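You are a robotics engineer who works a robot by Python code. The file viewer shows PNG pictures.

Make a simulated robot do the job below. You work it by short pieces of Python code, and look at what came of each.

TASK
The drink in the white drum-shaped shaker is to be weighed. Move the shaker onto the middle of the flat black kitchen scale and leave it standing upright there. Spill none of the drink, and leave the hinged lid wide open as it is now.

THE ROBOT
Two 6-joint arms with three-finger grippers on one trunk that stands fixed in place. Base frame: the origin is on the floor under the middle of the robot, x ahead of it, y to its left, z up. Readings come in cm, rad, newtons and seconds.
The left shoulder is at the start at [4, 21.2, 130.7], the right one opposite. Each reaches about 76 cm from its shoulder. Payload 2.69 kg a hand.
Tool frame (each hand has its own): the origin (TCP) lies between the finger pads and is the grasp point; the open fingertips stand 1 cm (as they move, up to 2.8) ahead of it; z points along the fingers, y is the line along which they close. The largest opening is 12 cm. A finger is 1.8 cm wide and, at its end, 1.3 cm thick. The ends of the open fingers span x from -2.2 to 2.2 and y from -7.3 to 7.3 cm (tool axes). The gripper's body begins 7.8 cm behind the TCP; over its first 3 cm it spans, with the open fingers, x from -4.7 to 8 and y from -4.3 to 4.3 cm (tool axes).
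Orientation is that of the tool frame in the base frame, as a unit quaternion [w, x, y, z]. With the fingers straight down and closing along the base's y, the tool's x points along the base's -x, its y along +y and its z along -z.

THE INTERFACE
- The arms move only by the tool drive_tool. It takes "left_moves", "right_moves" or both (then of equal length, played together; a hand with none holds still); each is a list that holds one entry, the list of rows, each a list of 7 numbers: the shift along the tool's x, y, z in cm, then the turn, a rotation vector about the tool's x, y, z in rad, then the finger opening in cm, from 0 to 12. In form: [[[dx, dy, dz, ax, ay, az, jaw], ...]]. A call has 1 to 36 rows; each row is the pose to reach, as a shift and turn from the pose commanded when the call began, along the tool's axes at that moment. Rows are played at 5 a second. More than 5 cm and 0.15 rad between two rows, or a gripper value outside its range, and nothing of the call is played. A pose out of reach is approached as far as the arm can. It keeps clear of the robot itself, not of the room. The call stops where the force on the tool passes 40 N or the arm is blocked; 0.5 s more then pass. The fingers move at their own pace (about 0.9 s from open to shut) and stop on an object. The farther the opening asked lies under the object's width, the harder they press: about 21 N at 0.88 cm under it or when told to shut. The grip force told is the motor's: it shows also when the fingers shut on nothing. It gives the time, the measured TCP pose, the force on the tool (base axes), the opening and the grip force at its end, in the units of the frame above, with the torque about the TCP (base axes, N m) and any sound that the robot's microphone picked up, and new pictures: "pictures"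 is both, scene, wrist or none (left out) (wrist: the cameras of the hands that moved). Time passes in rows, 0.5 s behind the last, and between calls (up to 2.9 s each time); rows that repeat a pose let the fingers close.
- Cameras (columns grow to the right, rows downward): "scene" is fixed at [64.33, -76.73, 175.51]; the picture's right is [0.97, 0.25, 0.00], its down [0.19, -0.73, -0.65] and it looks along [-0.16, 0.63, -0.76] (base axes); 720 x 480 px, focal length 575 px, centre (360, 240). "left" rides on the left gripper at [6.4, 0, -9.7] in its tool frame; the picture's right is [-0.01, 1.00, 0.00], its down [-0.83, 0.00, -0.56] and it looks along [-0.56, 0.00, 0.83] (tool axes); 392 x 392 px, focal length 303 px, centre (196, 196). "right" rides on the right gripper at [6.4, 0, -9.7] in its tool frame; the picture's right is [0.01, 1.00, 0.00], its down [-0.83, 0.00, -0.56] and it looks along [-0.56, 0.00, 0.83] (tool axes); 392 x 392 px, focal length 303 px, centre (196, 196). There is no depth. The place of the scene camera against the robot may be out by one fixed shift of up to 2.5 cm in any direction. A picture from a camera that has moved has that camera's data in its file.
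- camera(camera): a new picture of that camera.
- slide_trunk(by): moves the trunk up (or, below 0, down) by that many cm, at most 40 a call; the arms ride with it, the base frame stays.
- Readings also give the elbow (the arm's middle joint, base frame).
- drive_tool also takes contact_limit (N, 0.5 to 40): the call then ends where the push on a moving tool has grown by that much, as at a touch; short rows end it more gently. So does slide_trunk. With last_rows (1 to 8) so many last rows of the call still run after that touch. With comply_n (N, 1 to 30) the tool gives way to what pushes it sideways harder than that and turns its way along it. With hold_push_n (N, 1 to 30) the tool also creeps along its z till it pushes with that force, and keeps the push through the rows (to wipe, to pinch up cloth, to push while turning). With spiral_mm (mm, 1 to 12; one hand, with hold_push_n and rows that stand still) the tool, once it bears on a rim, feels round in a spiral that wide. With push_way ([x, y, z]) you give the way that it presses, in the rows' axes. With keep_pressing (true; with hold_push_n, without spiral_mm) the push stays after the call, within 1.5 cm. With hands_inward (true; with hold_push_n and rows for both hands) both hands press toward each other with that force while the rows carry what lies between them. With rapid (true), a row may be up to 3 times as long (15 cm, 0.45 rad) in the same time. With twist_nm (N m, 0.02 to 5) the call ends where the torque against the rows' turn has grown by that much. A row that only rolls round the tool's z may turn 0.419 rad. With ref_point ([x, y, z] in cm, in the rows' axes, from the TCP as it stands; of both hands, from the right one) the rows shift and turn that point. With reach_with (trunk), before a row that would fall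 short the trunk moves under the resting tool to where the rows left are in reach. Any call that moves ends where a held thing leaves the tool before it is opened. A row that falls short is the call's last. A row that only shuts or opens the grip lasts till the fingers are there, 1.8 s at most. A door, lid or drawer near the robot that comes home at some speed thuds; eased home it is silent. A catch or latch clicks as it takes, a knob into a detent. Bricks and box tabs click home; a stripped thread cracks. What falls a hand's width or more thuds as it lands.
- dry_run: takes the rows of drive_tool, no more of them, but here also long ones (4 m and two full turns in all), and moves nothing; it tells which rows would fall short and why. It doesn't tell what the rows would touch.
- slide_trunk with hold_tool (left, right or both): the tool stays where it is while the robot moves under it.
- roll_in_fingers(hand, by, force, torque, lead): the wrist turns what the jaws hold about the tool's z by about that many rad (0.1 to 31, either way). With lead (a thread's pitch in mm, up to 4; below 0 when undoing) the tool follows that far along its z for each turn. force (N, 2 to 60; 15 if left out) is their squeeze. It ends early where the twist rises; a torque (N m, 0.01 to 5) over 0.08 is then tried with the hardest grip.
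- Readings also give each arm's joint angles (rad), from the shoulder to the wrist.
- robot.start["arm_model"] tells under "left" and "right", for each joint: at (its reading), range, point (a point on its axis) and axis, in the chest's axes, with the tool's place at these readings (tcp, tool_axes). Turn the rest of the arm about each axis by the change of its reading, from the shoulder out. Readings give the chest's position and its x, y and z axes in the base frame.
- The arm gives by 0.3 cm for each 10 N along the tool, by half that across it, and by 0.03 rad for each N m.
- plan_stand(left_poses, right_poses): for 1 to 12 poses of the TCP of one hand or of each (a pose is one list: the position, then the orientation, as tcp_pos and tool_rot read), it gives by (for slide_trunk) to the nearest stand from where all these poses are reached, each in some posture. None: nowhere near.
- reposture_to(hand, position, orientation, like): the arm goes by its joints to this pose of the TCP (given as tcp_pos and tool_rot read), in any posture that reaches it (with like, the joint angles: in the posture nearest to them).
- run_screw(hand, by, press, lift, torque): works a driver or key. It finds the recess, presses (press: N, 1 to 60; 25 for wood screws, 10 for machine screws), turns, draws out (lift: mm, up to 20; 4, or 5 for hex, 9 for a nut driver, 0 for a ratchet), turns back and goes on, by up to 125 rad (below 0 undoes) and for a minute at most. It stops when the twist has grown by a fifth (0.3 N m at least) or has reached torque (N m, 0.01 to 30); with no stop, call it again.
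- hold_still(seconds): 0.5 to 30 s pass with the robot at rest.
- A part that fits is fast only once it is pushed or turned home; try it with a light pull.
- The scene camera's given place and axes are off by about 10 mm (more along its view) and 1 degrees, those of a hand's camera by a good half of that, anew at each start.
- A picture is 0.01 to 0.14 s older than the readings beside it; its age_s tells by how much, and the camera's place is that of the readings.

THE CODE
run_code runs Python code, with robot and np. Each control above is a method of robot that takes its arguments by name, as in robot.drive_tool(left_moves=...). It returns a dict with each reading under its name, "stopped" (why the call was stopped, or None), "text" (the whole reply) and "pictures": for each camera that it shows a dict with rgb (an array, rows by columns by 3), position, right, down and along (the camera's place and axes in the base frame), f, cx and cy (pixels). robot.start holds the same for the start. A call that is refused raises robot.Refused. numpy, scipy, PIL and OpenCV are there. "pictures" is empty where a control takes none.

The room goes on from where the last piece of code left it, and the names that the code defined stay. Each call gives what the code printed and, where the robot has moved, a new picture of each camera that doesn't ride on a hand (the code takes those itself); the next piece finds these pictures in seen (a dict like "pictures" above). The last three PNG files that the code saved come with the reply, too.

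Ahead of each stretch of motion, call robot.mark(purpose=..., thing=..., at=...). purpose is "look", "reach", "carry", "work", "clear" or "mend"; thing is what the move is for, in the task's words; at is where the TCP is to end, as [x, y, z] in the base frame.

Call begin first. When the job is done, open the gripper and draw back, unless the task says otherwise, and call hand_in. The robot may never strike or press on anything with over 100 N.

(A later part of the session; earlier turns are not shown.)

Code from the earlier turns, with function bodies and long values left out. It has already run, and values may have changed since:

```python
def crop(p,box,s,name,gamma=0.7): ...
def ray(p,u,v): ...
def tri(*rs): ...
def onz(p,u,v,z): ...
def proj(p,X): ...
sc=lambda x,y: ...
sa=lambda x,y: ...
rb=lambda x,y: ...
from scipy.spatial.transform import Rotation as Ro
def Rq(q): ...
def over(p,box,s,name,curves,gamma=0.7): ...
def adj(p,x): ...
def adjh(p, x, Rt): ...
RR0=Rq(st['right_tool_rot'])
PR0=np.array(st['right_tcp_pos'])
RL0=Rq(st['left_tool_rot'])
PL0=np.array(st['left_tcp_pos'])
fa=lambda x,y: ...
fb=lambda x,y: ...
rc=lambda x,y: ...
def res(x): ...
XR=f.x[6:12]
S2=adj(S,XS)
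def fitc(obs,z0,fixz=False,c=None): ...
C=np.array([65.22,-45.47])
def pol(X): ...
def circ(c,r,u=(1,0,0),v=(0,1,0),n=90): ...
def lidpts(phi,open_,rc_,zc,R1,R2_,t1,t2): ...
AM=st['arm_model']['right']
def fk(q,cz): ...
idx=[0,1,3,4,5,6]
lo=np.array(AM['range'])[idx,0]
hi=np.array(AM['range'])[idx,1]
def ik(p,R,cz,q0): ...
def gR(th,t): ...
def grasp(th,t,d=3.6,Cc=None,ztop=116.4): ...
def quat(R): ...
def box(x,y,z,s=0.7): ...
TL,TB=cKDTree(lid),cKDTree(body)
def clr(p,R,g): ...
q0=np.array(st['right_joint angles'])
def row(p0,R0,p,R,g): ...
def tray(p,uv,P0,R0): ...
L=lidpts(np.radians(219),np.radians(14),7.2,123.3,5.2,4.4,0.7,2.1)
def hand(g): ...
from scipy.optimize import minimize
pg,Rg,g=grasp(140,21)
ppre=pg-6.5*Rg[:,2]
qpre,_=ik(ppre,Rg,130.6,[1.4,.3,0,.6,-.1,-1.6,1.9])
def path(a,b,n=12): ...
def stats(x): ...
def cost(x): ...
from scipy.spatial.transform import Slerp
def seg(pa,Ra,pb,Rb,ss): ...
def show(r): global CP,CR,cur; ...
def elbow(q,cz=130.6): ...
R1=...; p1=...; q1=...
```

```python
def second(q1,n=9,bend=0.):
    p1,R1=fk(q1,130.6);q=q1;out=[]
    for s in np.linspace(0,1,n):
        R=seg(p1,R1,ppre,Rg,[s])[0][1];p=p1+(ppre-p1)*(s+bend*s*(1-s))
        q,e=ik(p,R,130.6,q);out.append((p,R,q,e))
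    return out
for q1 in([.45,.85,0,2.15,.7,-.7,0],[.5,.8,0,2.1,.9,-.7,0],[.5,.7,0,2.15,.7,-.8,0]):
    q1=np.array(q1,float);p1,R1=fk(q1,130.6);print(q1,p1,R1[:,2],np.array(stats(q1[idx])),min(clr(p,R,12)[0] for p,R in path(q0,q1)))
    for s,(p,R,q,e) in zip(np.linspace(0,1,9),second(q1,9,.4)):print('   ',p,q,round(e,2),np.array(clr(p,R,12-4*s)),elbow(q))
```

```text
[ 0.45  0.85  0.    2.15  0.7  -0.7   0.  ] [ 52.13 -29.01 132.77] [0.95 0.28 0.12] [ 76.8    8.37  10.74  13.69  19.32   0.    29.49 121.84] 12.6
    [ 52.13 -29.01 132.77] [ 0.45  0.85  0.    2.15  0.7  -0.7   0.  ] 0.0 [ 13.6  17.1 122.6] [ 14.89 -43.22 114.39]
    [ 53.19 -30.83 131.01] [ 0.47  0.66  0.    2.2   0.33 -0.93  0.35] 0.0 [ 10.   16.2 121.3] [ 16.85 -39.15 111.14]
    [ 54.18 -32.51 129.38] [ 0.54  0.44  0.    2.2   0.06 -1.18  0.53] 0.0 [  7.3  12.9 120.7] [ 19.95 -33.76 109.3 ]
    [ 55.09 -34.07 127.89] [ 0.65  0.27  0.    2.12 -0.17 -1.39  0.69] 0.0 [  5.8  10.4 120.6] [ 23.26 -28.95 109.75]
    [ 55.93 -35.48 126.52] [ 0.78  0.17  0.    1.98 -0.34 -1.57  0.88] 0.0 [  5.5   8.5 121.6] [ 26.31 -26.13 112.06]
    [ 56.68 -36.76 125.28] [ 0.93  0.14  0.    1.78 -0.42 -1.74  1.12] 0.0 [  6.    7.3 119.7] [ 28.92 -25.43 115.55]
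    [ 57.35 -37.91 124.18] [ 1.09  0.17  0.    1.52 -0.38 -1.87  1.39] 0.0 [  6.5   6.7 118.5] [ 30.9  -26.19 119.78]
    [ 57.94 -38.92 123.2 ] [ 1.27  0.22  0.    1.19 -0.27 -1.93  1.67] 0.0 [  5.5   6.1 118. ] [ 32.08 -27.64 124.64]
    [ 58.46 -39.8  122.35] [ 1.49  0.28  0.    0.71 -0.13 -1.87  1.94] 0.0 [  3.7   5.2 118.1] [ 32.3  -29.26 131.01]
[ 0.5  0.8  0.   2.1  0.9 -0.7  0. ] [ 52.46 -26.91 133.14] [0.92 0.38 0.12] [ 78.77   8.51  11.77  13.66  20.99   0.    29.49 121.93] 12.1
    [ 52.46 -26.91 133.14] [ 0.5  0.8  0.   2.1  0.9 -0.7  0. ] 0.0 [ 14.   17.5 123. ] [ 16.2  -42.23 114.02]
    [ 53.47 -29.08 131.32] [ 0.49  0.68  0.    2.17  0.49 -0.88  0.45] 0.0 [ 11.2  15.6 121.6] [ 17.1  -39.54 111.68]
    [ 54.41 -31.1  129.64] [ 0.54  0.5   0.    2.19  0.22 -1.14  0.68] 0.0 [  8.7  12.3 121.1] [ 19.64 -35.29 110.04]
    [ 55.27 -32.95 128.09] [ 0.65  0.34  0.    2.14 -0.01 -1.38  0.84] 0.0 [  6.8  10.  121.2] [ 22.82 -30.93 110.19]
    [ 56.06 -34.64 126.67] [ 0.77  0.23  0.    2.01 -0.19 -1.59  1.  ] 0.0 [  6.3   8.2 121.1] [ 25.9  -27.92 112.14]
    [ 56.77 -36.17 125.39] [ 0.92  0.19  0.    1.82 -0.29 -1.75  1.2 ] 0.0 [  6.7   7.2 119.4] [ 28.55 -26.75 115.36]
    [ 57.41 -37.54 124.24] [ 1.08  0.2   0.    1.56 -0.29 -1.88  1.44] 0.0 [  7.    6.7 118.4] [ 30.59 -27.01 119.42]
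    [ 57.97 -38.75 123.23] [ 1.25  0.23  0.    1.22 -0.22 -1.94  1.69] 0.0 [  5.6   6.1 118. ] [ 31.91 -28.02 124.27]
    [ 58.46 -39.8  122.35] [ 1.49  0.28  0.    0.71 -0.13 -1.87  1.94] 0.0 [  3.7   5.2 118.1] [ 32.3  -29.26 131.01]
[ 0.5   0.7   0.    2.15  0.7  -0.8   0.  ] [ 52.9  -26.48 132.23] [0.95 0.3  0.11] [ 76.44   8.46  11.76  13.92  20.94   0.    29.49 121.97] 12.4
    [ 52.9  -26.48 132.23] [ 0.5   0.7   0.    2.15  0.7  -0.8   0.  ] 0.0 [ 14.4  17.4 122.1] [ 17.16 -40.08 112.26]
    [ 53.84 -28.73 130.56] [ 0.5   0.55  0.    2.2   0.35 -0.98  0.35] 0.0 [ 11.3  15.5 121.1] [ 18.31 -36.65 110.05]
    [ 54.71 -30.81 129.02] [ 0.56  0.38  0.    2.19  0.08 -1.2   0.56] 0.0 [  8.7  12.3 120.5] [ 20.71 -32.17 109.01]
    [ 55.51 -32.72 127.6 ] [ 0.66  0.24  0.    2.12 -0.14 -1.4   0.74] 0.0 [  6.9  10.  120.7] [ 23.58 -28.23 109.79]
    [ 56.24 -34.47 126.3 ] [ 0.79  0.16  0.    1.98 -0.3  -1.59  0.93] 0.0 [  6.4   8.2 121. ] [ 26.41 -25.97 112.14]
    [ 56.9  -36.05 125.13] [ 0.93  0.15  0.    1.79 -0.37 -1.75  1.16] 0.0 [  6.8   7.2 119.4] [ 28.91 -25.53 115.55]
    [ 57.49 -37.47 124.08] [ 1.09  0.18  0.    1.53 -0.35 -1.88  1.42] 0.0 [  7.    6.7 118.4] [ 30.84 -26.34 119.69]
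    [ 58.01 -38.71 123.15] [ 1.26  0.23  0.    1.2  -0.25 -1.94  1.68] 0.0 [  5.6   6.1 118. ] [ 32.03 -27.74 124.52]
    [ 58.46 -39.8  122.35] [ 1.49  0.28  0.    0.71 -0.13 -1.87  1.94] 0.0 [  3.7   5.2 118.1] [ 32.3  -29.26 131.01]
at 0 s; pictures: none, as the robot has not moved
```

```python
q1=np.array([.42,.8,0,2.19,.85,-.65,0]);p1,R1=fk(q1,130.6);cl=min(clr(p,R,12)[0] for p,R in path(q0,q1));print(p1,elbow(q1),np.array(stats(q1[idx])),cl)
assert cl>13
robot.mark(purpose='reach',thing='white drum-shaped shaker',at=[float(v) for v in pg])
show(robot.reposture_to(hand='right',position=[float(v) for v in p1],orientation=quat(R1),like=[float(v) for v in q1]))
W1=robot.camera(camera='right')['pictures']['right'];W1=adjh(W1,XR,CR);crop(W1,(0,0,392,392),2,'a.png')
```

```text
[ 50.51 -24.76 132.33] [ 14.83 -42.23 113.09] [ 76.88   8.45  10.14  15.35  22.91   0.07  29.49 121.78] 13.9
Traceback (most recent call last):
  File "code18", line 5, in <module>
    show(robot.reposture_to(hand='right',position=[float(v) for v in p1],orientation=quat(R1),like=[float(v) for v in q1]))
         ~~~~~~~~~~~~~~~~~~^^^^^^^^^^^^^^^^^^^^^^^^^^^^^^^^^^^^^^^^^^^^^^^^^^^^^^^^^^^^^^^^^^^^^^^^^^^^^^^^^^^^^^^^^^^^^^^
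Refused: it found no way there; nothing moved
at 0 s; pictures: scene
```

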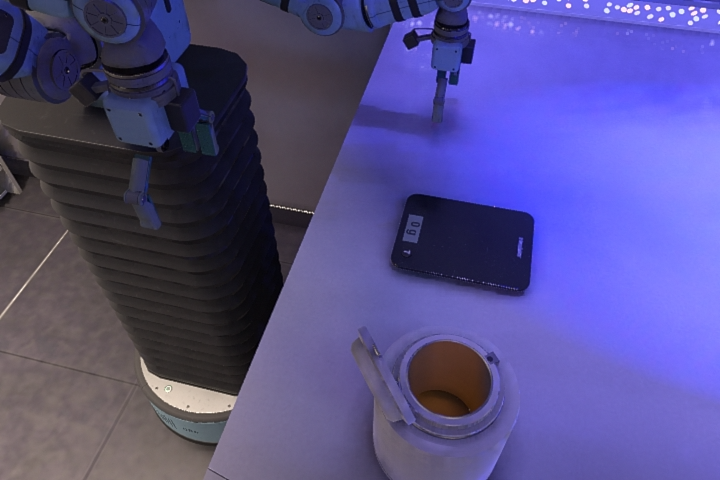

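```python
def pose(p,R):return [float(v) for v in p]+quat(R)
for q in([.42,.8,0,2.19,.85,-.65,0],[.24,.25,0,2.33,0,-.65,-.1],[.6,.8,0,1.9,.85,-.65,0],qpre):
    p,R=fk(np.array(q),130.6);print(q,robot.plan_stand(right_poses=[pose(p,R)])['text'])
print(robot.plan_stand(right_poses=[pose(pg,Rg),pose(ppre,Rg)])['text'])
rows=[row(PR0,RR0,p,R,12) for p,R in path(q0,q1,36)[1:]]
print(robot.dry_run(right_moves=[rows])['text'])
```

```text
[0.42, 0.8, 0, 2.19, 0.85, -0.65, 0] by: 0.0
[0.24, 0.25, 0, 2.33, 0, -0.65, -0.1] by: 0.0
[0.6, 0.8, 0, 1.9, 0.85, -0.65, 0] by: 0.0
[ 1.49  0.28  0.    0.71 -0.13 -1.87  1.94] by: None
by: None
right hand would fall short: row 22 (row 22: joint 2, 5 at its end (1 is at the shoulder); short by 0.7 cm and 4.712 rad; another posture of the arm reaches the last pose; with reach_with the robot looks for a place from which the rows are in reach)
at 0 s; pictures: scene
```

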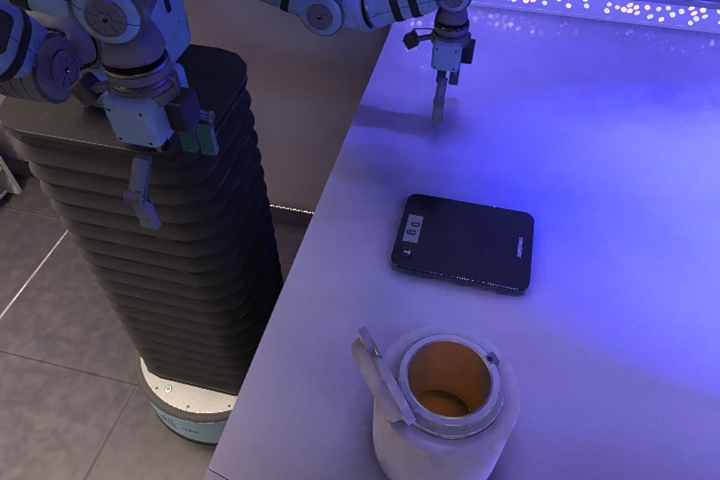

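```python
def ps(q):
    p,R=fk(np.array(q,float),130.6);print(q,p,round(np.linalg.norm(p-22.04*R[:,2]-[3.93,-21.2,130.6]),1),robot.plan_stand(right_poses=[pose(p,R)])['text'])
for q in([1.145,0,0,.787,0,-1.93,0],[1.145,0,0,.787,0,-1.93,1.94],[1.49,.28,0,.71,-.13,-1.87,0],[1.49,.28,0,.71,-.13,-1.5,1.94],[1.49,.28,0,.45,-.13,-1.,1.94],[1.2,.28,0,1.,-.13,-1.7,1.94],[1.2,.28,0,.85,-.13,-1.6,1.94],[1.2,.28,0,.6,-.13,-1.3,0]):ps(q)
for t in(22,25,30,35):
    p,R,_=grasp(140,t);print(t,robot.plan_stand(right_poses=[pose(p,R)])['text'])
```

```text
[1.145, 0, 0, 0.787, 0, -1.93, 0] [ 55.14 -21.21 104.83] 51.3 by: None
[1.145, 0, 0, 0.787, 0, -1.93, 1.94] [ 55.14 -21.2  104.83] 51.3 by: None
[1.49, 0.28, 0, 0.71, -0.13, -1.87, 0] [ 58.35 -39.84 122.36] 51.8 by: None
[1.49, 0.28, 0, 0.71, -0.13, -1.5, 1.94] [ 65.12 -41.8  126.38] 51.8 by: None
[1.49, 0.28, 0, 0.45, -0.13, -1.0, 1.94] [ 70.99 -43.06 124.46] 53.1 by: None
[1.2, 0.28, 0, 1.0, -0.13, -1.7, 1.94] [ 60.71 -40.85 116.34] 49.4 by: 0.0
[1.2, 0.28, 0, 0.85, -0.13, -1.6, 1.94] [ 61.21 -41.4  112.62] 50.8 by: 0.0
[1.2, 0.28, 0, 0.6, -0.13, -1.3, 0] [ 63.52 -42.47 107.36] 52.5 by: None
22 by: None
25 by: None
30 by: 0.0
35 by: 0.0
at 0 s; pictures: scene
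```

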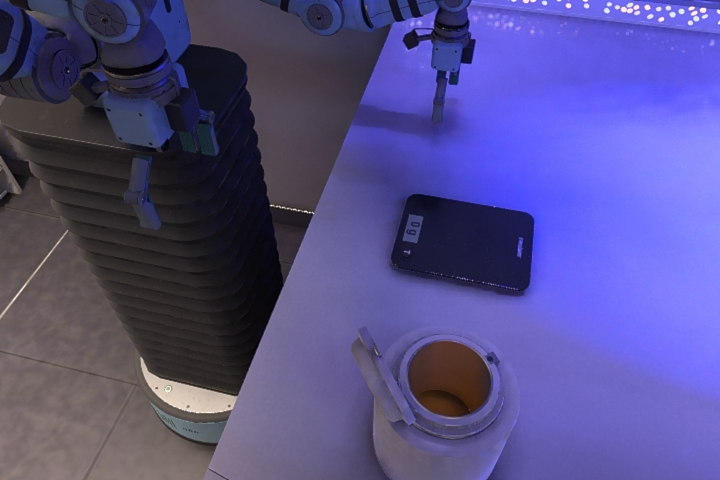

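```python
M=np.diag([1,-1,1.])
for t in(19,20,21,22,24):
    p,R,_=grasp(140,t);pp=p-6.5*R[:,2]
    print(t,robot.dry_run(left_moves=[[row(PL0,RL0,M@pp,M@R@M,8),row(PL0,RL0,M@p,M@R@M,8)]])['text'])
for n in(6,10,14,18,21):
    print(n,robot.dry_run(right_moves=[rows[:n]])['text'])
```

```text
19 every row is in reach
20 every row is in reach
21 every row is in reach
22 every row is in reach
24 left hand would fall short: row 1 (row 1: joint 5 at its end (1 is at the shoulder); short by 16.9 cm and 1.518 rad; another posture of the arm reaches the last pose; with reach_with the robot looks for a place from which the rows are in reach)
6 every row is in reach
10 every row is in reach
14 every row is in reach
18 every row is in reach
21 every row is in reach
at 0 s; pictures: scene
```

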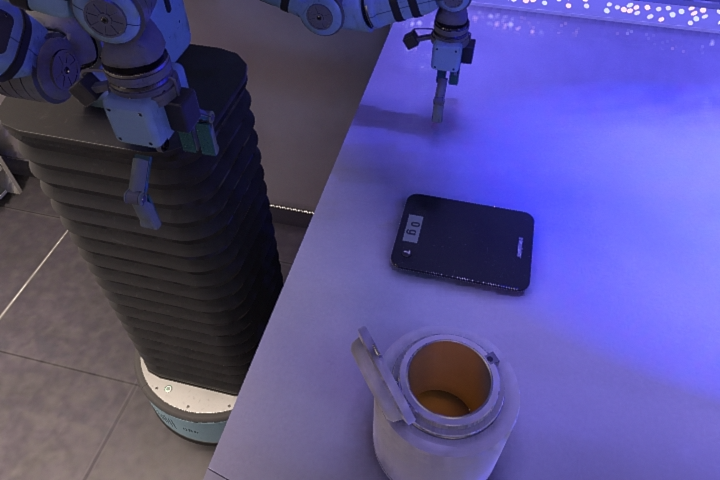

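```python
def cost2(x):
    Ln,rot,dev,cA,line,sink,xm,zm=stats(x);q=np.zeros(7);q[idx]=x
    return Ln+10*rot+3*(max(0,dev-14)**2+max(0,15-cA)**2+max(0,26-line)**2+max(0,sink-1)**2+max(0,28-xm)**2+max(0,119-zm)**2+max(0,109-elbow(q)[2])**2)
cands=[]
for j4 in(2.05,1.9,1.75):
    b=list(zip(lo+.15,hi-.15));b[4]=(-1.85,-.6);b[3]=(-1.8,1.8);b[2]=(1,j4)
    f=minimize(cost2,[.5,.5,j4,1.2,-.7,0],bounds=b,method='L-BFGS-B',options=dict(maxiter=40))
    q=np.zeros(7);q[idx]=f.x;print(round(f.fun,1),q,np.array(stats(f.x)),fk(q,130.6)[0],fk(q,130.6)[1][:,2],elbow(q));cands.append(q)
    for s,(p,R,qq,e) in zip(np.linspace(0,1,7),second(q,7,.4)):print('   ',p,qq,round(e,2),np.array(clr(p,R,12-4*s)),elbow(qq))
```

```text
152.8 [ 0.64 -0.25  0.    2.   -1.8  -0.6   0.08] [ 72.38   7.94   9.63  18.9   25.4    1.    29.49 122.35] [ 45.37 -30.04 143.6 ] [ 0.37 -0.65  0.66] [ 23.17 -13.91 109.5 ]
    [ 45.37 -30.04 143.6 ] [ 0.64 -0.25  0.    2.   -1.8  -0.6   0.08] 0.0 [ 20.5  26.  123.1] [ 23.17 -13.91 109.5 ]
    [ 48.28 -32.21 138.88] [ 0.8  -0.28  0.    1.64 -1.98 -1.07  0.54] 0.0 [ 16.5  21.4 123.8] [ 26.12 -13.18 112.93]
    [ 50.9  -34.16 134.63] [ 1.02 -0.23  0.    1.3  -1.81 -1.49  0.82] 0.0 [ 13.1  17.7 124.9] [ 29.72 -14.43 118.02]
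    [ 53.22 -35.9  130.85] [ 1.24 -0.15  0.    1.   -1.47 -1.78  1.13] 0.0 [ 10.3  13.9 124.8] [ 32.27 -16.84 123.73]
    [ 55.26 -37.41 127.55] [ 1.41 -0.03  0.    0.79 -1.04 -1.9   1.46] 0.0 [  7.1  10.3 123.5] [ 33.34 -20.19 128.57]
    [ 57.   -38.71 124.71] [ 1.49  0.11  0.    0.7  -0.59 -1.91  1.73] 0.0 [  4.6   7.4 120.1] [ 33.24 -24.41 131.14]
    [ 58.46 -39.8  122.35] [ 1.49  0.28  0.    0.71 -0.13 -1.87  1.94] 0.0 [  3.7   5.2 118.1] [ 32.3  -29.26 131.01]
153.7 [ 0.72 -0.25  0.    1.9  -1.8  -0.6   0.04] [ 72.24   7.98   8.54  18.19  25.24   0.6   29.49 122.35] [ 47.91 -29.06 145.02] [ 0.4  -0.63  0.67] [ 24.78 -13.91 111.09]
    [ 47.91 -29.06 145.02] [ 0.72 -0.25  0.    1.9  -1.8  -0.6   0.04] 0.0 [ 21.5  26.3 124.5] [ 24.78 -13.91 111.09]
    [ 50.25 -31.45 139.98] [ 0.86 -0.27  0.    1.54 -1.99 -1.08  0.53] 0.0 [ 17.6  21.5 124.6] [ 27.23 -13.28 114.37]
    [ 52.36 -33.6  135.45] [ 1.08 -0.23  0.    1.19 -1.81 -1.5   0.84] 0.0 [ 14.   18.1 125.5] [ 30.4  -14.44 119.51]
    [ 54.24 -35.5  131.42] [ 1.29 -0.15  0.    0.89 -1.46 -1.78  1.17] 0.0 [ 11.1  14.2 125.3] [ 32.6  -16.74 125.31]
    [ 55.88 -37.17 127.89] [ 1.46 -0.04  0.    0.69 -1.03 -1.88  1.5 ] 0.0 [  7.7  10.6 124. ] [ 33.39 -20.03 130.02]
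    [ 57.29 -38.6  124.87] [ 1.52  0.1   0.    0.64 -0.59 -1.88  1.74] 0.0 [  5.    7.5 120.3] [ 33.23 -24.27 131.95]
    [ 58.46 -39.8  122.35] [ 1.49  0.28  0.    0.71 -0.13 -1.87  1.94] 0.0 [  3.7   5.2 118.1] [ 32.3  -29.26 131.01]
551.3 [ 0.49  0.5   0.    1.75  1.2  -0.7   0.02] [ 92.26   8.93  19.79   7.4   20.37   0.    29.49 118.45] [ 58.3  -23.72 122.84] [0.87 0.49 0.05] [ 18.58 -35.14 109.18]
    [ 58.3  -23.72 122.84] [ 0.49  0.5   0.    1.75  1.2  -0.7   0.02] 0.0 [ 12.5   9.  113.8] [ 18.58 -35.14 109.18]
    [ 58.34 -27.29 122.73] [ 0.48  0.5   0.    1.91  0.66 -0.82  0.75] 0.0 [ 12.1   6.8 115.8] [ 18.37 -35.16 109.05]
    [ 58.37 -30.51 122.63] [ 0.58  0.44  0.    1.96  0.36 -1.16  1.16] 0.0 [ 11.3   5.1 116.1] [ 20.82 -33.66 109.92]
    [ 58.4  -33.37 122.55] [ 0.75  0.36  0.    1.89  0.17 -1.51  1.38] 0.0 [ 10.3   4.7 115.9] [ 24.73 -31.46 112.41]
    [ 58.42 -35.87 122.47] [ 0.95  0.3   0.    1.69  0.02 -1.77  1.55] 0.0 [  9.2   5.1 116.3] [ 28.43 -29.8  116.64]
    [ 58.44 -38.01 122.41] [ 1.18  0.28  0.    1.33 -0.08 -1.91  1.72] 0.0 [  6.5   5.3 117. ] [ 31.09 -29.18 122.36]
    [ 58.46 -39.8  122.35] [ 1.49  0.28  0.    0.71 -0.13 -1.87  1.94] 0.0 [  3.7   5.2 118.1] [ 32.3  -29.26 131.01]
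at 0 s; pictures: none, as the robot has not moved
```

```python
q1=np.array([.72,-.05,0,1.95,-1.4,-.6,0.1]);p1,R1=fk(q1,130.6);cl=min(clr(p,R,12)[0] for p,R in path(q0,q1));print(p1,elbow(q1),np.array(stats(q1[idx])),cl)
for s,(p,R,qq,e) in zip(np.linspace(0,1,7),second(q1,7,.4)):print('   ',p,qq,round(e,2),np.array(clr(p,R,12-4*s)),elbow(qq))
assert cl>14
robot.mark(purpose='reach',thing='white drum-shaped shaker',at=[float(v) for v in pg])
show(robot.reposture_to(hand='right',position=[float(v) for v in p1],orientation=quat(R1),like=[float(v) for v in q1]))
```

```text
[ 49.19 -32.56 145.23] [ 25.37 -19.74 110.43] [ 69.67   7.97   7.11  19.01  23.38   0.39  29.49 122.35] 14.4
    [ 49.19 -32.56 145.23] [ 0.72 -0.05  0.    1.95 -1.4  -0.6   0.1 ] 0.0 [ 18.   23.4 124.6] [ 25.37 -19.74 110.43]
    [ 51.25 -34.17 140.14] [ 0.82 -0.18  0.    1.67 -1.75 -0.95  0.6 ] 0.0 [ 17.1  19.4 124.6] [ 26.96 -16.08 112.93]
    [ 53.1  -35.61 135.57] [ 0.99 -0.19  0.    1.39 -1.68 -1.34  0.88] 0.0 [ 13.7  17.9 125.3] [ 29.6  -15.7  117.18]
    [ 54.75 -36.9  131.5 ] [ 1.18 -0.13  0.    1.14 -1.41 -1.66  1.15] 0.0 [  9.9  14.7 125.2] [ 31.91 -17.35 122.13]
    [ 56.19 -38.03 127.94] [ 1.34 -0.03  0.    0.94 -1.03 -1.84  1.43] 0.0 [  7.6  11.  123.5] [ 33.15 -20.42 126.66]
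    [ 57.43 -38.99 124.89] [ 1.45  0.11  0.    0.81 -0.59 -1.9   1.71] 0.0 [  5.    7.8 120.1] [ 33.22 -24.54 129.77]
    [ 58.46 -39.8  122.35] [ 1.49  0.28  0.    0.71 -0.13 -1.87  1.94] 0.0 [  3.7   5.2 118.1] [ 32.3  -29.26 131.01]
Traceback (most recent call last):
  File "code23", line 6, in <module>
    show(robot.reposture_to(hand='right',position=[float(v) for v in p1],orientation=quat(R1),like=[float(v) for v in q1]))
         ~~~~~~~~~~~~~~~~~~^^^^^^^^^^^^^^^^^^^^^^^^^^^^^^^^^^^^^^^^^^^^^^^^^^^^^^^^^^^^^^^^^^^^^^^^^^^^^^^^^^^^^^^^^^^^^^^
Refused: it found no way there; nothing moved
at 0 s; pictures: scene
```

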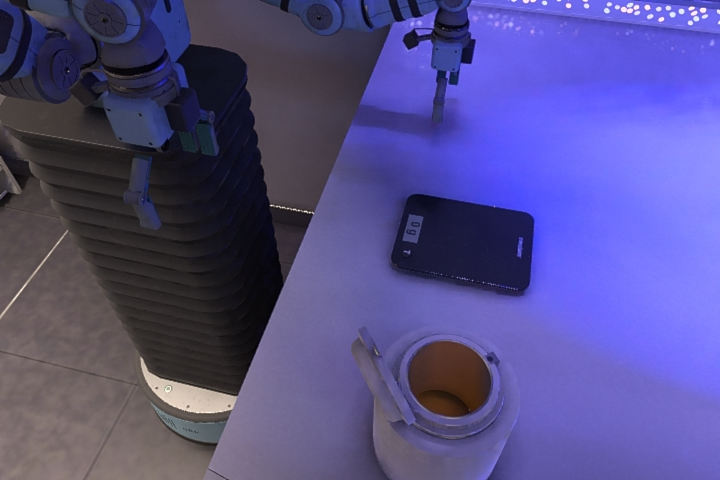

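```python
def mkrows(p0,R0,poses,gs):
    out=[];prev=np.zeros(3)
    gs=np.broadcast_to(gs,len(poses))
    for (p,R),g in zip(poses,gs):
        r=row(p0,R0,p,R,g);v=np.array(r[3:6]);a=np.linalg.norm(v)
        if a>1e-6:
            v=min([v*(a+k*2*np.pi)/a for k in(-1,0,1)],key=lambda w:np.linalg.norm(w-prev))
        r[3:6]=[float(k) for k in v];prev=v;out.append(r)
    return out
print(np.array(rows)[19:24])
for q1 in([.42,.8,0,2.19,.85,-.65,0],[.24,.25,0,2.33,0,-.65,-.1],[.72,-.05,0,1.95,-1.4,-.6,0.1]):
    q1=np.array(q1)
    A=path(q0,q1,29)[1:];B=[(p,R) for p,R,_,_ in second(q1,9,.4)[1:]]
    rr=mkrows(PR0,RR0,A+B,12)
    print(robot.dry_run(right_moves=[rr])['text'])
```

```text
[[-14.7    6.55 -14.58  -1.98   1.23   1.83  12.  ]
 [-15.27   5.82 -14.75  -2.     1.42   1.87  12.  ]
 [-15.84   5.12 -14.76   1.91  -1.55  -1.82  12.  ]
 [-16.4    4.5  -14.61   1.76  -1.62  -1.7   12.  ]
 [-16.96   3.95 -14.31   1.6   -1.69  -1.59  12.  ]]
right hand would fall short: row 20, 21, 22, 23, 24, 25, 26, 27, 28, 29, 30, 31, 32, 35, 36 (row 20: joint 6 at its end (1 is at the shoulder); short by 0.5 cm and 0.07 rad; another posture of the arm reaches the last pose; with reach_with the robot looks for a place from which the rows are in reach)
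right hand would fall short: row 19, 20, 21, 22, 23, 24, 25, 26, 27, 28, 29, 30, 36 (row 19: joint 6 at its end (1 is at the shoulder); short by 0.2 cm and 0.052 rad; another posture of the arm reaches the last pose; with reach_with the robot looks for a place from which the rows are in reach)
right hand would fall short: row 19 (row 19: the arm can't take that pose from this posture; short by 0.5 cm and 0.105 rad; another posture of the arm reaches the last pose; with reach_with the robot looks for a place from which the rows are in reach)
at 0 s; pictures: scene
```

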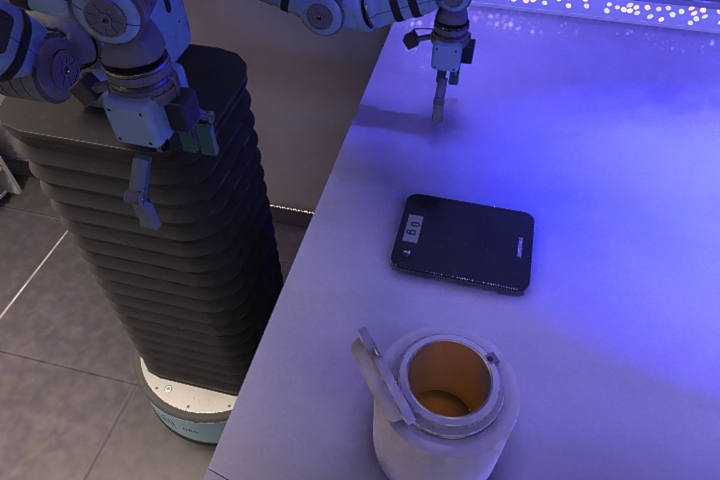

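```python
AX=np.array(AM['axis'])[idx];AX/=np.linalg.norm(AX,axis=1)[:,None];PT=np.array(AM['point'])[idx];AT=np.array(AM['at'])[idx]
def fkv(Q,cz=130.6):
    n=len(Q);R=np.tile(np.eye(3),(n,1,1));t=np.zeros((n,3))
    for i in range(6):
        if i==2:el=R@PT[2]+t+[0,0,cz]
        Ri=Ro.from_rotvec(np.outer(Q[:,i]-AT[i],AX[i])).as_matrix()
        t=t+np.einsum('nij,nj->ni',R,PT[i]-Ri@PT[i]);R=R@Ri
    return R@AM['tcp']+t+[0.05,0,cz+.05],R@np.array(AM['tool_axes']).T,el
from math import comb
def bez(cp,s):
    n=len(cp)-1;return sum(comb(n,k)*np.outer(s**k*(1-s)**(n-k),cp[k]) for k in range(n+1))
ss=np.linspace(0,1,50)
def Hk(g):return np.array([[0,g/2+1.3,2],[0,-g/2-1.3,2],[0,g/2+1.5,-3],[0,-g/2-1.5,-3],[8.3,0,-10],[8.3,0,-14],[-4.7,0,-9],[0,0,-22]])
def bcost(x,sep,verbose=False):
    Q=bez([q0[idx],x[:6],x[6:12],x[12:],qpre[idx]],ss);p,R,el=fkv(Q)
    dp=np.linalg.norm(np.diff(p,axis=0),axis=1);dr=(Ro.from_matrix(R[:-1]).inv()*Ro.from_matrix(R[1:])).magnitude()
    H=p[:,None]+np.einsum('nij,kj->nki',R,Hk(8))
    cl=TL.query(H)[0].min(1);cb=TB.query(H)[0].min(1)
    need=np.interp(ss,[0,.6,.85,1],[15,15,8,4]);needb=np.interp(ss,[0,.6,.85,1],[15,14,8,4.5])
    pen=(np.maximum(0,need-cl)**2).sum()+(np.maximum(0,needb-cb)**2).sum()+(np.maximum(0,110-el[:,2])**2).sum()+(np.maximum(0,29-p[:,0])**2).sum()
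    pen+=1e3*((np.maximum(0,Q[:,2]-2.1)**2).sum()+(np.maximum(0,-1.9-Q[:,4])**2).sum()+(np.maximum(0,-.1-Q[:,1])**2).sum()+(np.maximum(0,Q-hi)**2).sum()+(np.maximum(0,lo-Q)**2).sum())
    pen+=1e3*(np.maximum(0,sep-np.hypot(Q[:,1]-np.pi/2,Q[:,4]))**2).sum()
    e=np.sqrt(49*((dp**2).sum()+100*(dr**2).sum()+100*(np.diff(Q,axis=0)**2).sum()))
    if verbose:
        print('len',dp.sum(),'rot',dr.sum(),'pen',pen)
        for i in range(0,50,7):print('  ',Q[i],p[i],R[i][:,2],round(cl[i],1),round(cb[i],1))
    return e+pen
def bposes(x,n):
    s=np.linspace(0,1,600);Q=bez([q0[idx],x[:6],x[6:12],x[12:],qpre[idx]],s);p,R,_=fkv(Q)
    dr=(Ro.from_matrix(R[:-1]).inv()*Ro.from_matrix(R[1:])).magnitude();u=np.r_[0,np.cumsum(dr)]
    s2=np.interp(np.linspace(0,u[-1],n+1)[1:],u,s);Q=bez([q0[idx],x[:6],x[6:12],x[12:],qpre[idx]],s2);p,R,_=fkv(Q);return Q,list(zip(p,R))
qm=np.array([.6,.2,2.0,-1.3,-.3,-.3]);sols=[]
for sep in(.5,.8):
    f=minimize(bcost,np.r_[(q0[idx]+qm)/2,qm,(qm+qpre[idx])/2],args=(sep,),method='L-BFGS-B',options=dict(maxiter=120))
    bcost(f.x,sep,True);sols.append(f.x)
    Q,ps_=bposes(f.x,36);print(robot.dry_run(right_moves=[mkrows(PR0,RR0,ps_,8)])['text'])
```

```text
len 54.32475569661833 rot 7.71274533214166 pen 0.1145211673770485
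   [-0.    2.55  2.02 -0.64  1.2  -2.88] [ 29.59 -33.23 126.49] [ 0. -0. -1.] 26.9 30.1
   [ 0.15  2.01  1.85 -0.49  1.   -2.29] [ 37.84 -30.71 130.64] [ 0.42  0.61 -0.67] 22.2 26.7
   [ 0.32  1.31  1.82 -0.54  0.64 -1.78] [ 45.89 -29.94 134.71] [0.66 0.75 0.1 ] 16.3 22.4
   [ 0.51  0.64  1.83 -0.72  0.11 -1.25] [ 52.95 -30.95 139.95] [0.71 0.26 0.65] 15.1 21.4
   [ 0.73  0.15  1.8  -0.93 -0.52 -0.63] [ 57.08 -34.15 141.34] [ 0.71 -0.41  0.58] 15.2 20.7
   [ 0.97 -0.09  1.64 -1.02 -1.16  0.12] [ 58.98 -34.92 136.83] [ 0.67 -0.74  0.06] 13.8 19.4
   [ 1.23 -0.03  1.29 -0.83 -1.67  0.99] [ 59.98 -35.58 130.57] [ 0.51 -0.71 -0.48] 7.9 12.4
   [ 1.49  0.28  0.71 -0.13 -1.87  1.94] [ 58.56 -39.8  122.4 ] [ 0.27 -0.23 -0.93] 6.3 6.2
right hand would fall short: row 12, 13, 14, 15, 17, 18, 19, 20, 21, 22, 23, 24, 25, 26, 27, 28, 29, 30, 31, 32, 33, 34, 35, 36 (row 12: joint 6 at its end (1 is at the shoulder); short by 1.4 cm and 0.157 rad; another posture of the arm reaches the last pose; with reach_with the robot looks for a place from which the rows are in reach)
len 55.342690658385834 rot 7.680307941113749 pen 0.13154028175880667
   [-0.    2.55  2.02 -0.64  1.2  -2.88] [ 29.59 -33.23 126.49] [ 0. -0. -1.] 26.9 30.1
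   [ 0.18  1.93  1.82 -0.48  1.08 -2.29] [ 37.13 -30.83 130.61] [ 0.39  0.67 -0.63] 22.0 27.4
   [ 0.35  1.21  1.77 -0.52  0.72 -1.78] [ 45.7  -29.51 134.53] [0.6  0.78 0.16] 16.1 21.6
   [ 0.54  0.57  1.79 -0.7   0.18 -1.24] [ 53.65 -29.51 139.79] [0.68 0.28 0.68] 16.0 21.7
   [ 0.74  0.11  1.77 -0.89 -0.48 -0.61] [ 58.21 -32.36 141.34] [ 0.73 -0.37  0.57] 15.0 21.4
   [ 0.97 -0.09  1.64 -0.98 -1.14  0.14] [ 59.84 -33.93 136.61] [ 0.71 -0.71  0.05] 14.0 19.3
   [ 1.22 -0.03  1.31 -0.79 -1.67  1.  ] [ 60.34 -35.38 130.07] [ 0.53 -0.69 -0.49] 7.9 11.7
   [ 1.49  0.28  0.71 -0.13 -1.87  1.94] [ 58.56 -39.8  122.4 ] [ 0.27 -0.23 -0.93] 6.3 6.2
every row is in reach
at 0 s; pictures: scene
```

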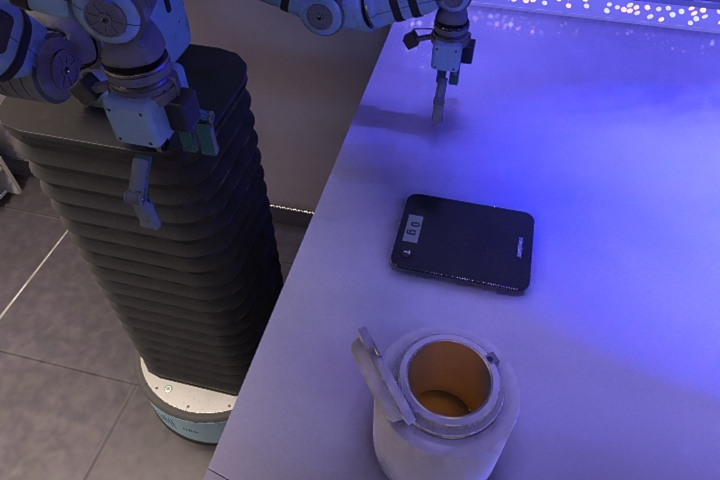

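```python
xb=sols[1]
def bpath(x,s,bump=0.):
    Q=bez([q0[idx],x[:6],x[6:12],x[12:],qpre[idx]],np.asarray(s));p,R,_=fkv(Q)
    p[:,1]-=bump*np.exp(-((Q[:,1]-1.5)/.35)**2);return Q,list(zip(p,R))
def resample(x,sa_,sb_,R0,step=.143):
    s=np.linspace(sa_,sb_,400);Q,ps_=bpath(x,s);r=np.array(mkrows(np.zeros(3),R0,ps_,8))
    u=np.r_[0,np.cumsum(np.linalg.norm(np.diff(r[:,3:6],axis=0),axis=1))];n=int(np.ceil(u[-1]/step))
    return np.interp(np.linspace(0,u[-1],n+1)[1:],u,s)
for sep in(1.0,):
    f=minimize(bcost,xb,args=(sep,),method='L-BFGS-B',options=dict(maxiter=120));bcost(f.x,sep,True);sols.append(f.x)
for k in(0,1,2):
  s1=resample(sols[k],0,.7,RR0)[:36];print(len(s1),s1[-1],bpath(sols[k],s1)[0][-1])
  for bump in(-.1,0,.1,.2,.4):
    print(k,bump,robot.dry_run(right_moves=[mkrows(PR0,RR0,bpath(sols[k],s1,bump)[1],8)])['text'][:220])
```

```text
len 59.22820519481044 rot 7.611616626575889 pen 0.10436188914488563
   [-0.    2.55  2.02 -0.64  1.2  -2.88] [ 29.59 -33.23 126.49] [ 0. -0. -1.] 26.9 30.1
   [ 0.21  1.86  1.79 -0.44  1.2  -2.24] [ 35.28 -30.39 130.69] [ 0.3   0.75 -0.58] 22.5 29.5
   [ 0.39  1.15  1.72 -0.4   0.92 -1.64] [ 42.84 -28.02 135.24] [0.44 0.87 0.23] 18.4 23.1
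   [ 0.55  0.55  1.75 -0.5   0.4  -1.03] [ 51.19 -26.44 140.71] [0.54 0.42 0.73] 17.9 22.4
   [ 0.72  0.14  1.8  -0.65 -0.29 -0.37] [ 57.54 -28.72 142.9 ] [ 0.73 -0.17  0.66] 14.8 20.0
   [ 0.9  -0.04  1.74 -0.76 -1.02  0.34] [ 60.49 -32.57 137.71] [ 0.81 -0.57  0.15] 14.6 19.1
   [ 1.15  0.02  1.43 -0.66 -1.62  1.12] [ 60.97 -35.55 129.83] [ 0.64 -0.62 -0.46] 8.0 10.3
   [ 1.49  0.28  0.71 -0.13 -1.87  1.94] [ 58.56 -39.8  122.4 ] [ 0.27 -0.23 -0.93] 6.3 6.2
36 0.5702125395390353 [ 0.72  0.15  1.8  -0.93 -0.51 -0.63]
0 -0.1 every row is in reach
0 0 every row is in reach
0 0.1 every row is in reach
0 0.2 every row is in reach
0 0.4 every row is in reach
36 0.5698032286058815 [ 0.74  0.11  1.77 -0.89 -0.47 -0.62]
1 -0.1 every row is in reach
1 0 every row is in reach
1 0.1 every row is in reach
1 0.2 every row is in reach
1 0.4 every row is in reach
36 0.5664211444882227 [ 0.71  0.15  1.8  -0.65 -0.26 -0.4 ]
2 -0.1 every row is in reach
2 0 every row is in reach
2 0.1 every row is in reach
2 0.2 every row is in reach
2 0.4 every row is in reach
at 0 s; pictures: scene
```

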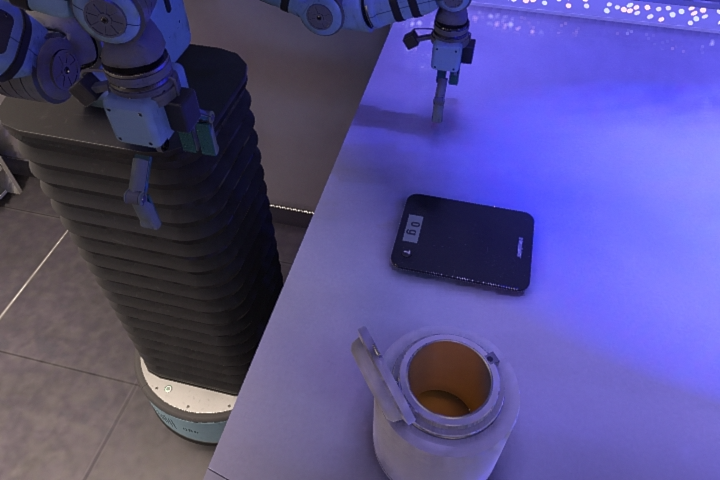

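```python
s1=resample(xb,0,.7,RR0)[:36]
robot.mark(purpose='reach',thing='white drum-shaped shaker',at=[float(v) for v in pg])
show(robot.drive_tool(right_moves=[mkrows(PR0,RR0,bpath(xb,s1,.1)[1],8)],pictures='wrist'))
W1=adjh(cur['pictures']['right'],XR,CR);crop(W1,(0,0,392,392),3,'a.png')
```

```text
time_s: 7.8
left_tcp_pos: [55.21, 21.23, 104.91]
left_tool_rot: [0.0, 0.0, 1.0, 0.001]
left_force: [-0.5, 0.2, -0.3]
left_moment: [0.0, -0.02, 0.03]
left_finger_gap: 12.0
left_finger_force: 0.0
left_joint angles: [1.145, 0.0, 0.0, 0.784, 0.0, -1.929, 0.0]
left_elbow: [31.91, 21.14, 121.28]
right_tcp_pos: [58.14, -32.26, 141.21]
right_tool_rot: [-0.57, 0.184, -0.421, 0.681]
right_force: [-0.3, -0.6, 0.7]
right_moment: [-0.01, 0.0, 0.0]
right_finger_gap: 8.01
right_finger_force: 0.1
right_joint angles: [0.737, 0.113, 0.0, 1.77, -0.894, -0.473, -0.607]
right_elbow: [25.86, -24.49, 111.05]
right joints allow a turn about the tool's z of: [3.491, -2.269]
trunk travel left (down, up): [-43.3, 6.5]
chest position: [-0.04, 0.02, 130.62]
chest axes: [[1.0, 0.0, -0.0003], [0.0, 1.0, -0.0001], [0.0003, 0.0001, 1.0]]
at 8 s; pictures: scene, a.png
```

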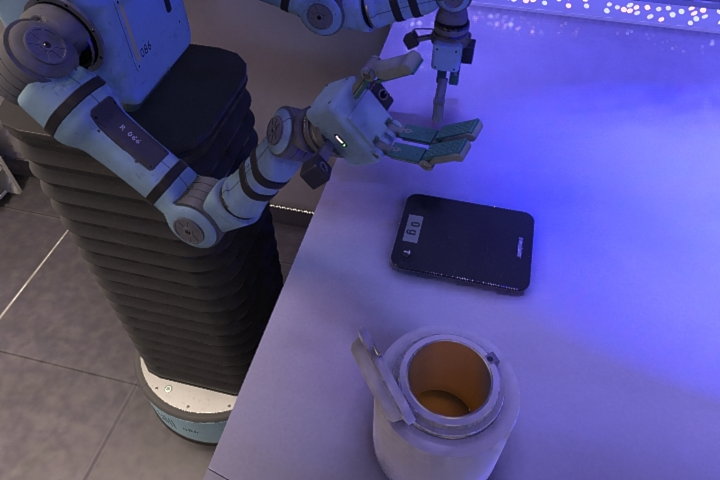

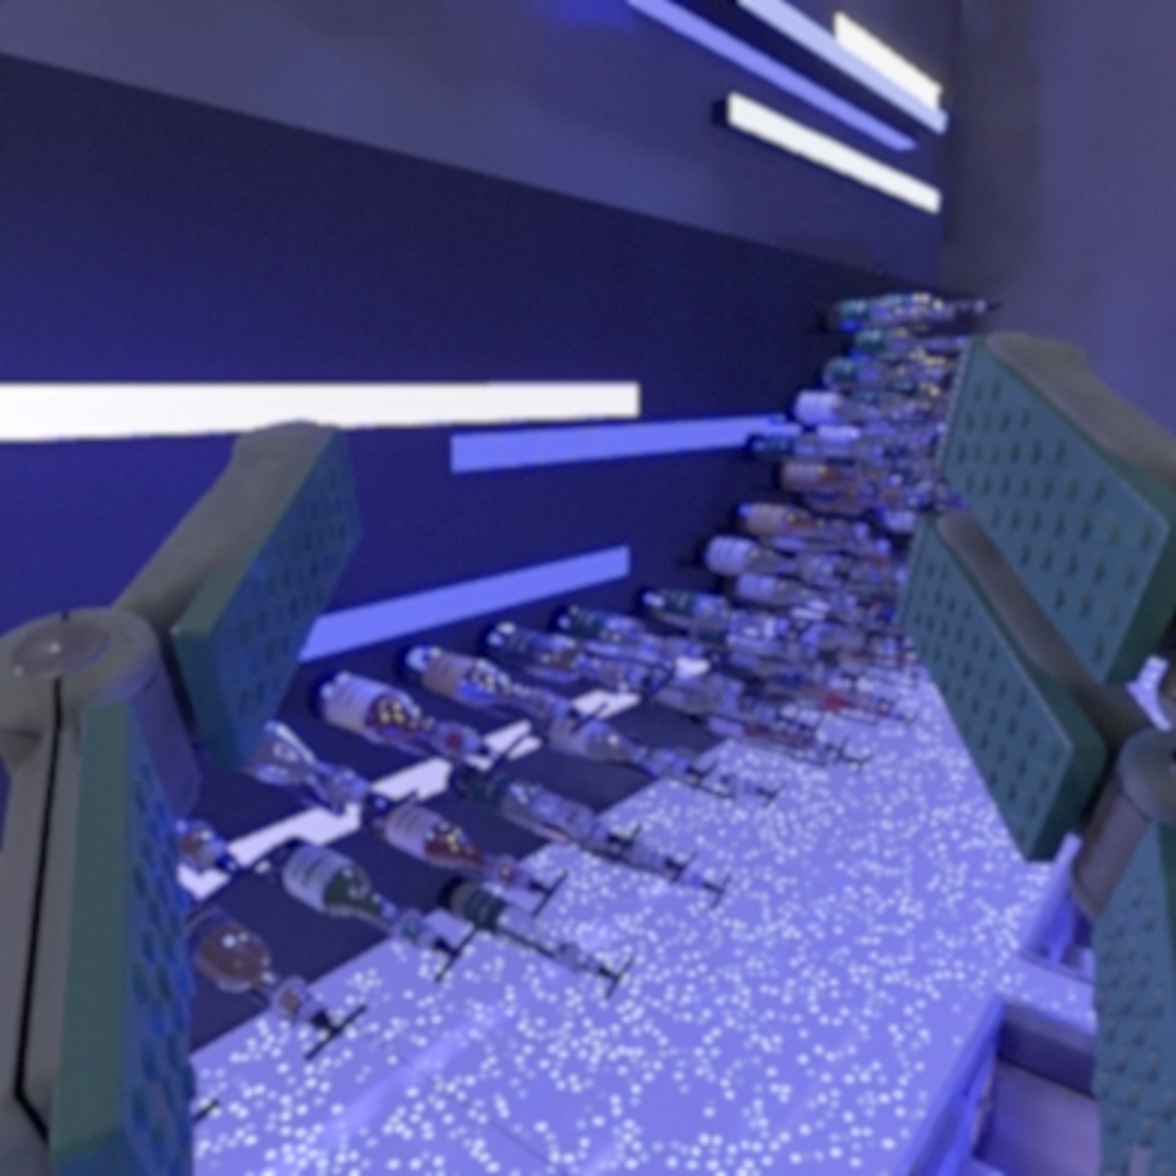

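```python
def ony(p,uv,y):
    o,d=tray(p,uv,CP,CR);return o+d*(y-o[1])/d[1]
for uv,y in[((975,340),4),((938,470),4),((1165,522),4),((1095,680),4),((900,622),4),((1028,858),4),((342,432),-4),((360,535),-4),((210,635),-4)]:print(ony(W1,(uv[0]/3,uv[1]/3),y))
S_1=dict(seen['scene']);P_1,R_1=CP.copy(),CR.copy()
cmdP,cmdR=bpath(xb,s1,.1)[1][-1]
s2=resample(xb,s1[-1],1,cmdR,.135)
s2=np.r_[s2[:-1],s2[-2]+.7*(1-s2[-2]),1]
poses=bpath(xb,s2)[1];print([np.array(clr(p,R,8)) for p,R in poses[::2]])
rr=mkrows(cmdP,cmdR,poses,8);t=robot.dry_run(right_moves=[rr])['text'];print(t)
assert t.startswith('every')
robot.mark(purpose='reach',thing='white drum-shaped shaker',at=[float(v) for v in pg])
show(robot.drive_tool(right_moves=[rr],pictures='wrist'));cmdP,cmdR=poses[-1]
W2raw=cur['pictures']['right'];P_2,R_2=CP.copy(),CR.copy();W2=adjh(W2raw,XR,CR)
def model():return [(circ(np.r_[C,116.4],4.4),'red'),(circ(np.r_[C,116.4],5.4),'red'),(circ(np.r_[C,114.5],7.9),'yellow')]+[(l,c) for l,c in zip(L[:1],['lime'])]
crop(W2,(0,0,392,392),3,'a.png');over(W2,(0,0,392,392),3,'b.png',model())
```

```text
[2.38 4.   1.85]
[0.6  4.   1.96]
[ 2.39  4.   -2.53]
[ 0.73  4.   -2.49]
[-1.86  4.    1.93]
[-1.56  4.   -2.61]
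[ 0.68 -4.    2.67]
[-1.04 -4.    2.81]
[ 0.95 -4.   -2.31]
[array([ 13.2,  19.2, 123.7]), array([ 13.8,  18.3, 125.5]), array([ 15. ,  17.8, 127.4]), array([ 14.7,  18. , 127.1]), array([ 12.1,  18.1, 127.4]), array([ 10.1,  17.1, 127.4]), array([  8.7,  14.3, 127. ]), array([  7.6,  11.8, 127. ]), array([  6.7,   9.9, 124.5]), array([  6.5,   8.4, 122.3]), array([  6.4,   7.2, 120.4]), array([  5.7,   6.2, 119. ]), array([  4. ,   5.5, 118.3])]
every row is in reach
time_s: 13.4
left_tcp_pos: [55.21, 21.21, 104.92]
left_tool_rot: [0.0, 0.0, 1.0, 0.001]
left_force: [0.6, 0.7, -1.6]
left_moment: [0.0, -0.02, 0.02]
left_finger_gap: 12.0
left_finger_force: 0.0
left_joint angles: [1.145, 0.0, 0.0, 0.784, 0.0, -1.929, 0.0]
left_elbow: [31.91, 21.14, 121.28]
right_tcp_pos: [58.53, -39.88, 122.14]
right_tool_rot: [0.164, 0.891, 0.416, 0.077]
right_force: [1.3, -0.3, 0.9]
right_moment: [0.04, 0.03, 0.05]
right_finger_gap: 8.01
right_finger_force: 0.1
right_joint angles: [1.482, 0.283, 0.0, 0.723, -0.124, -1.871, 1.934]
right_elbow: [32.18, -29.48, 131.09]
right joints allow a turn about the tool's z of: [1.047, -4.887]
trunk travel left (down, up): [-43.3, 6.5]
chest position: [-0.04, 0.0, 130.62]
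chest axes: [[1.0, 0.0, -0.0003], [0.0, 1.0, 0.0001], [0.0003, -0.0001, 1.0]]
at 13 s; pictures: scene, a.png, b.png
```

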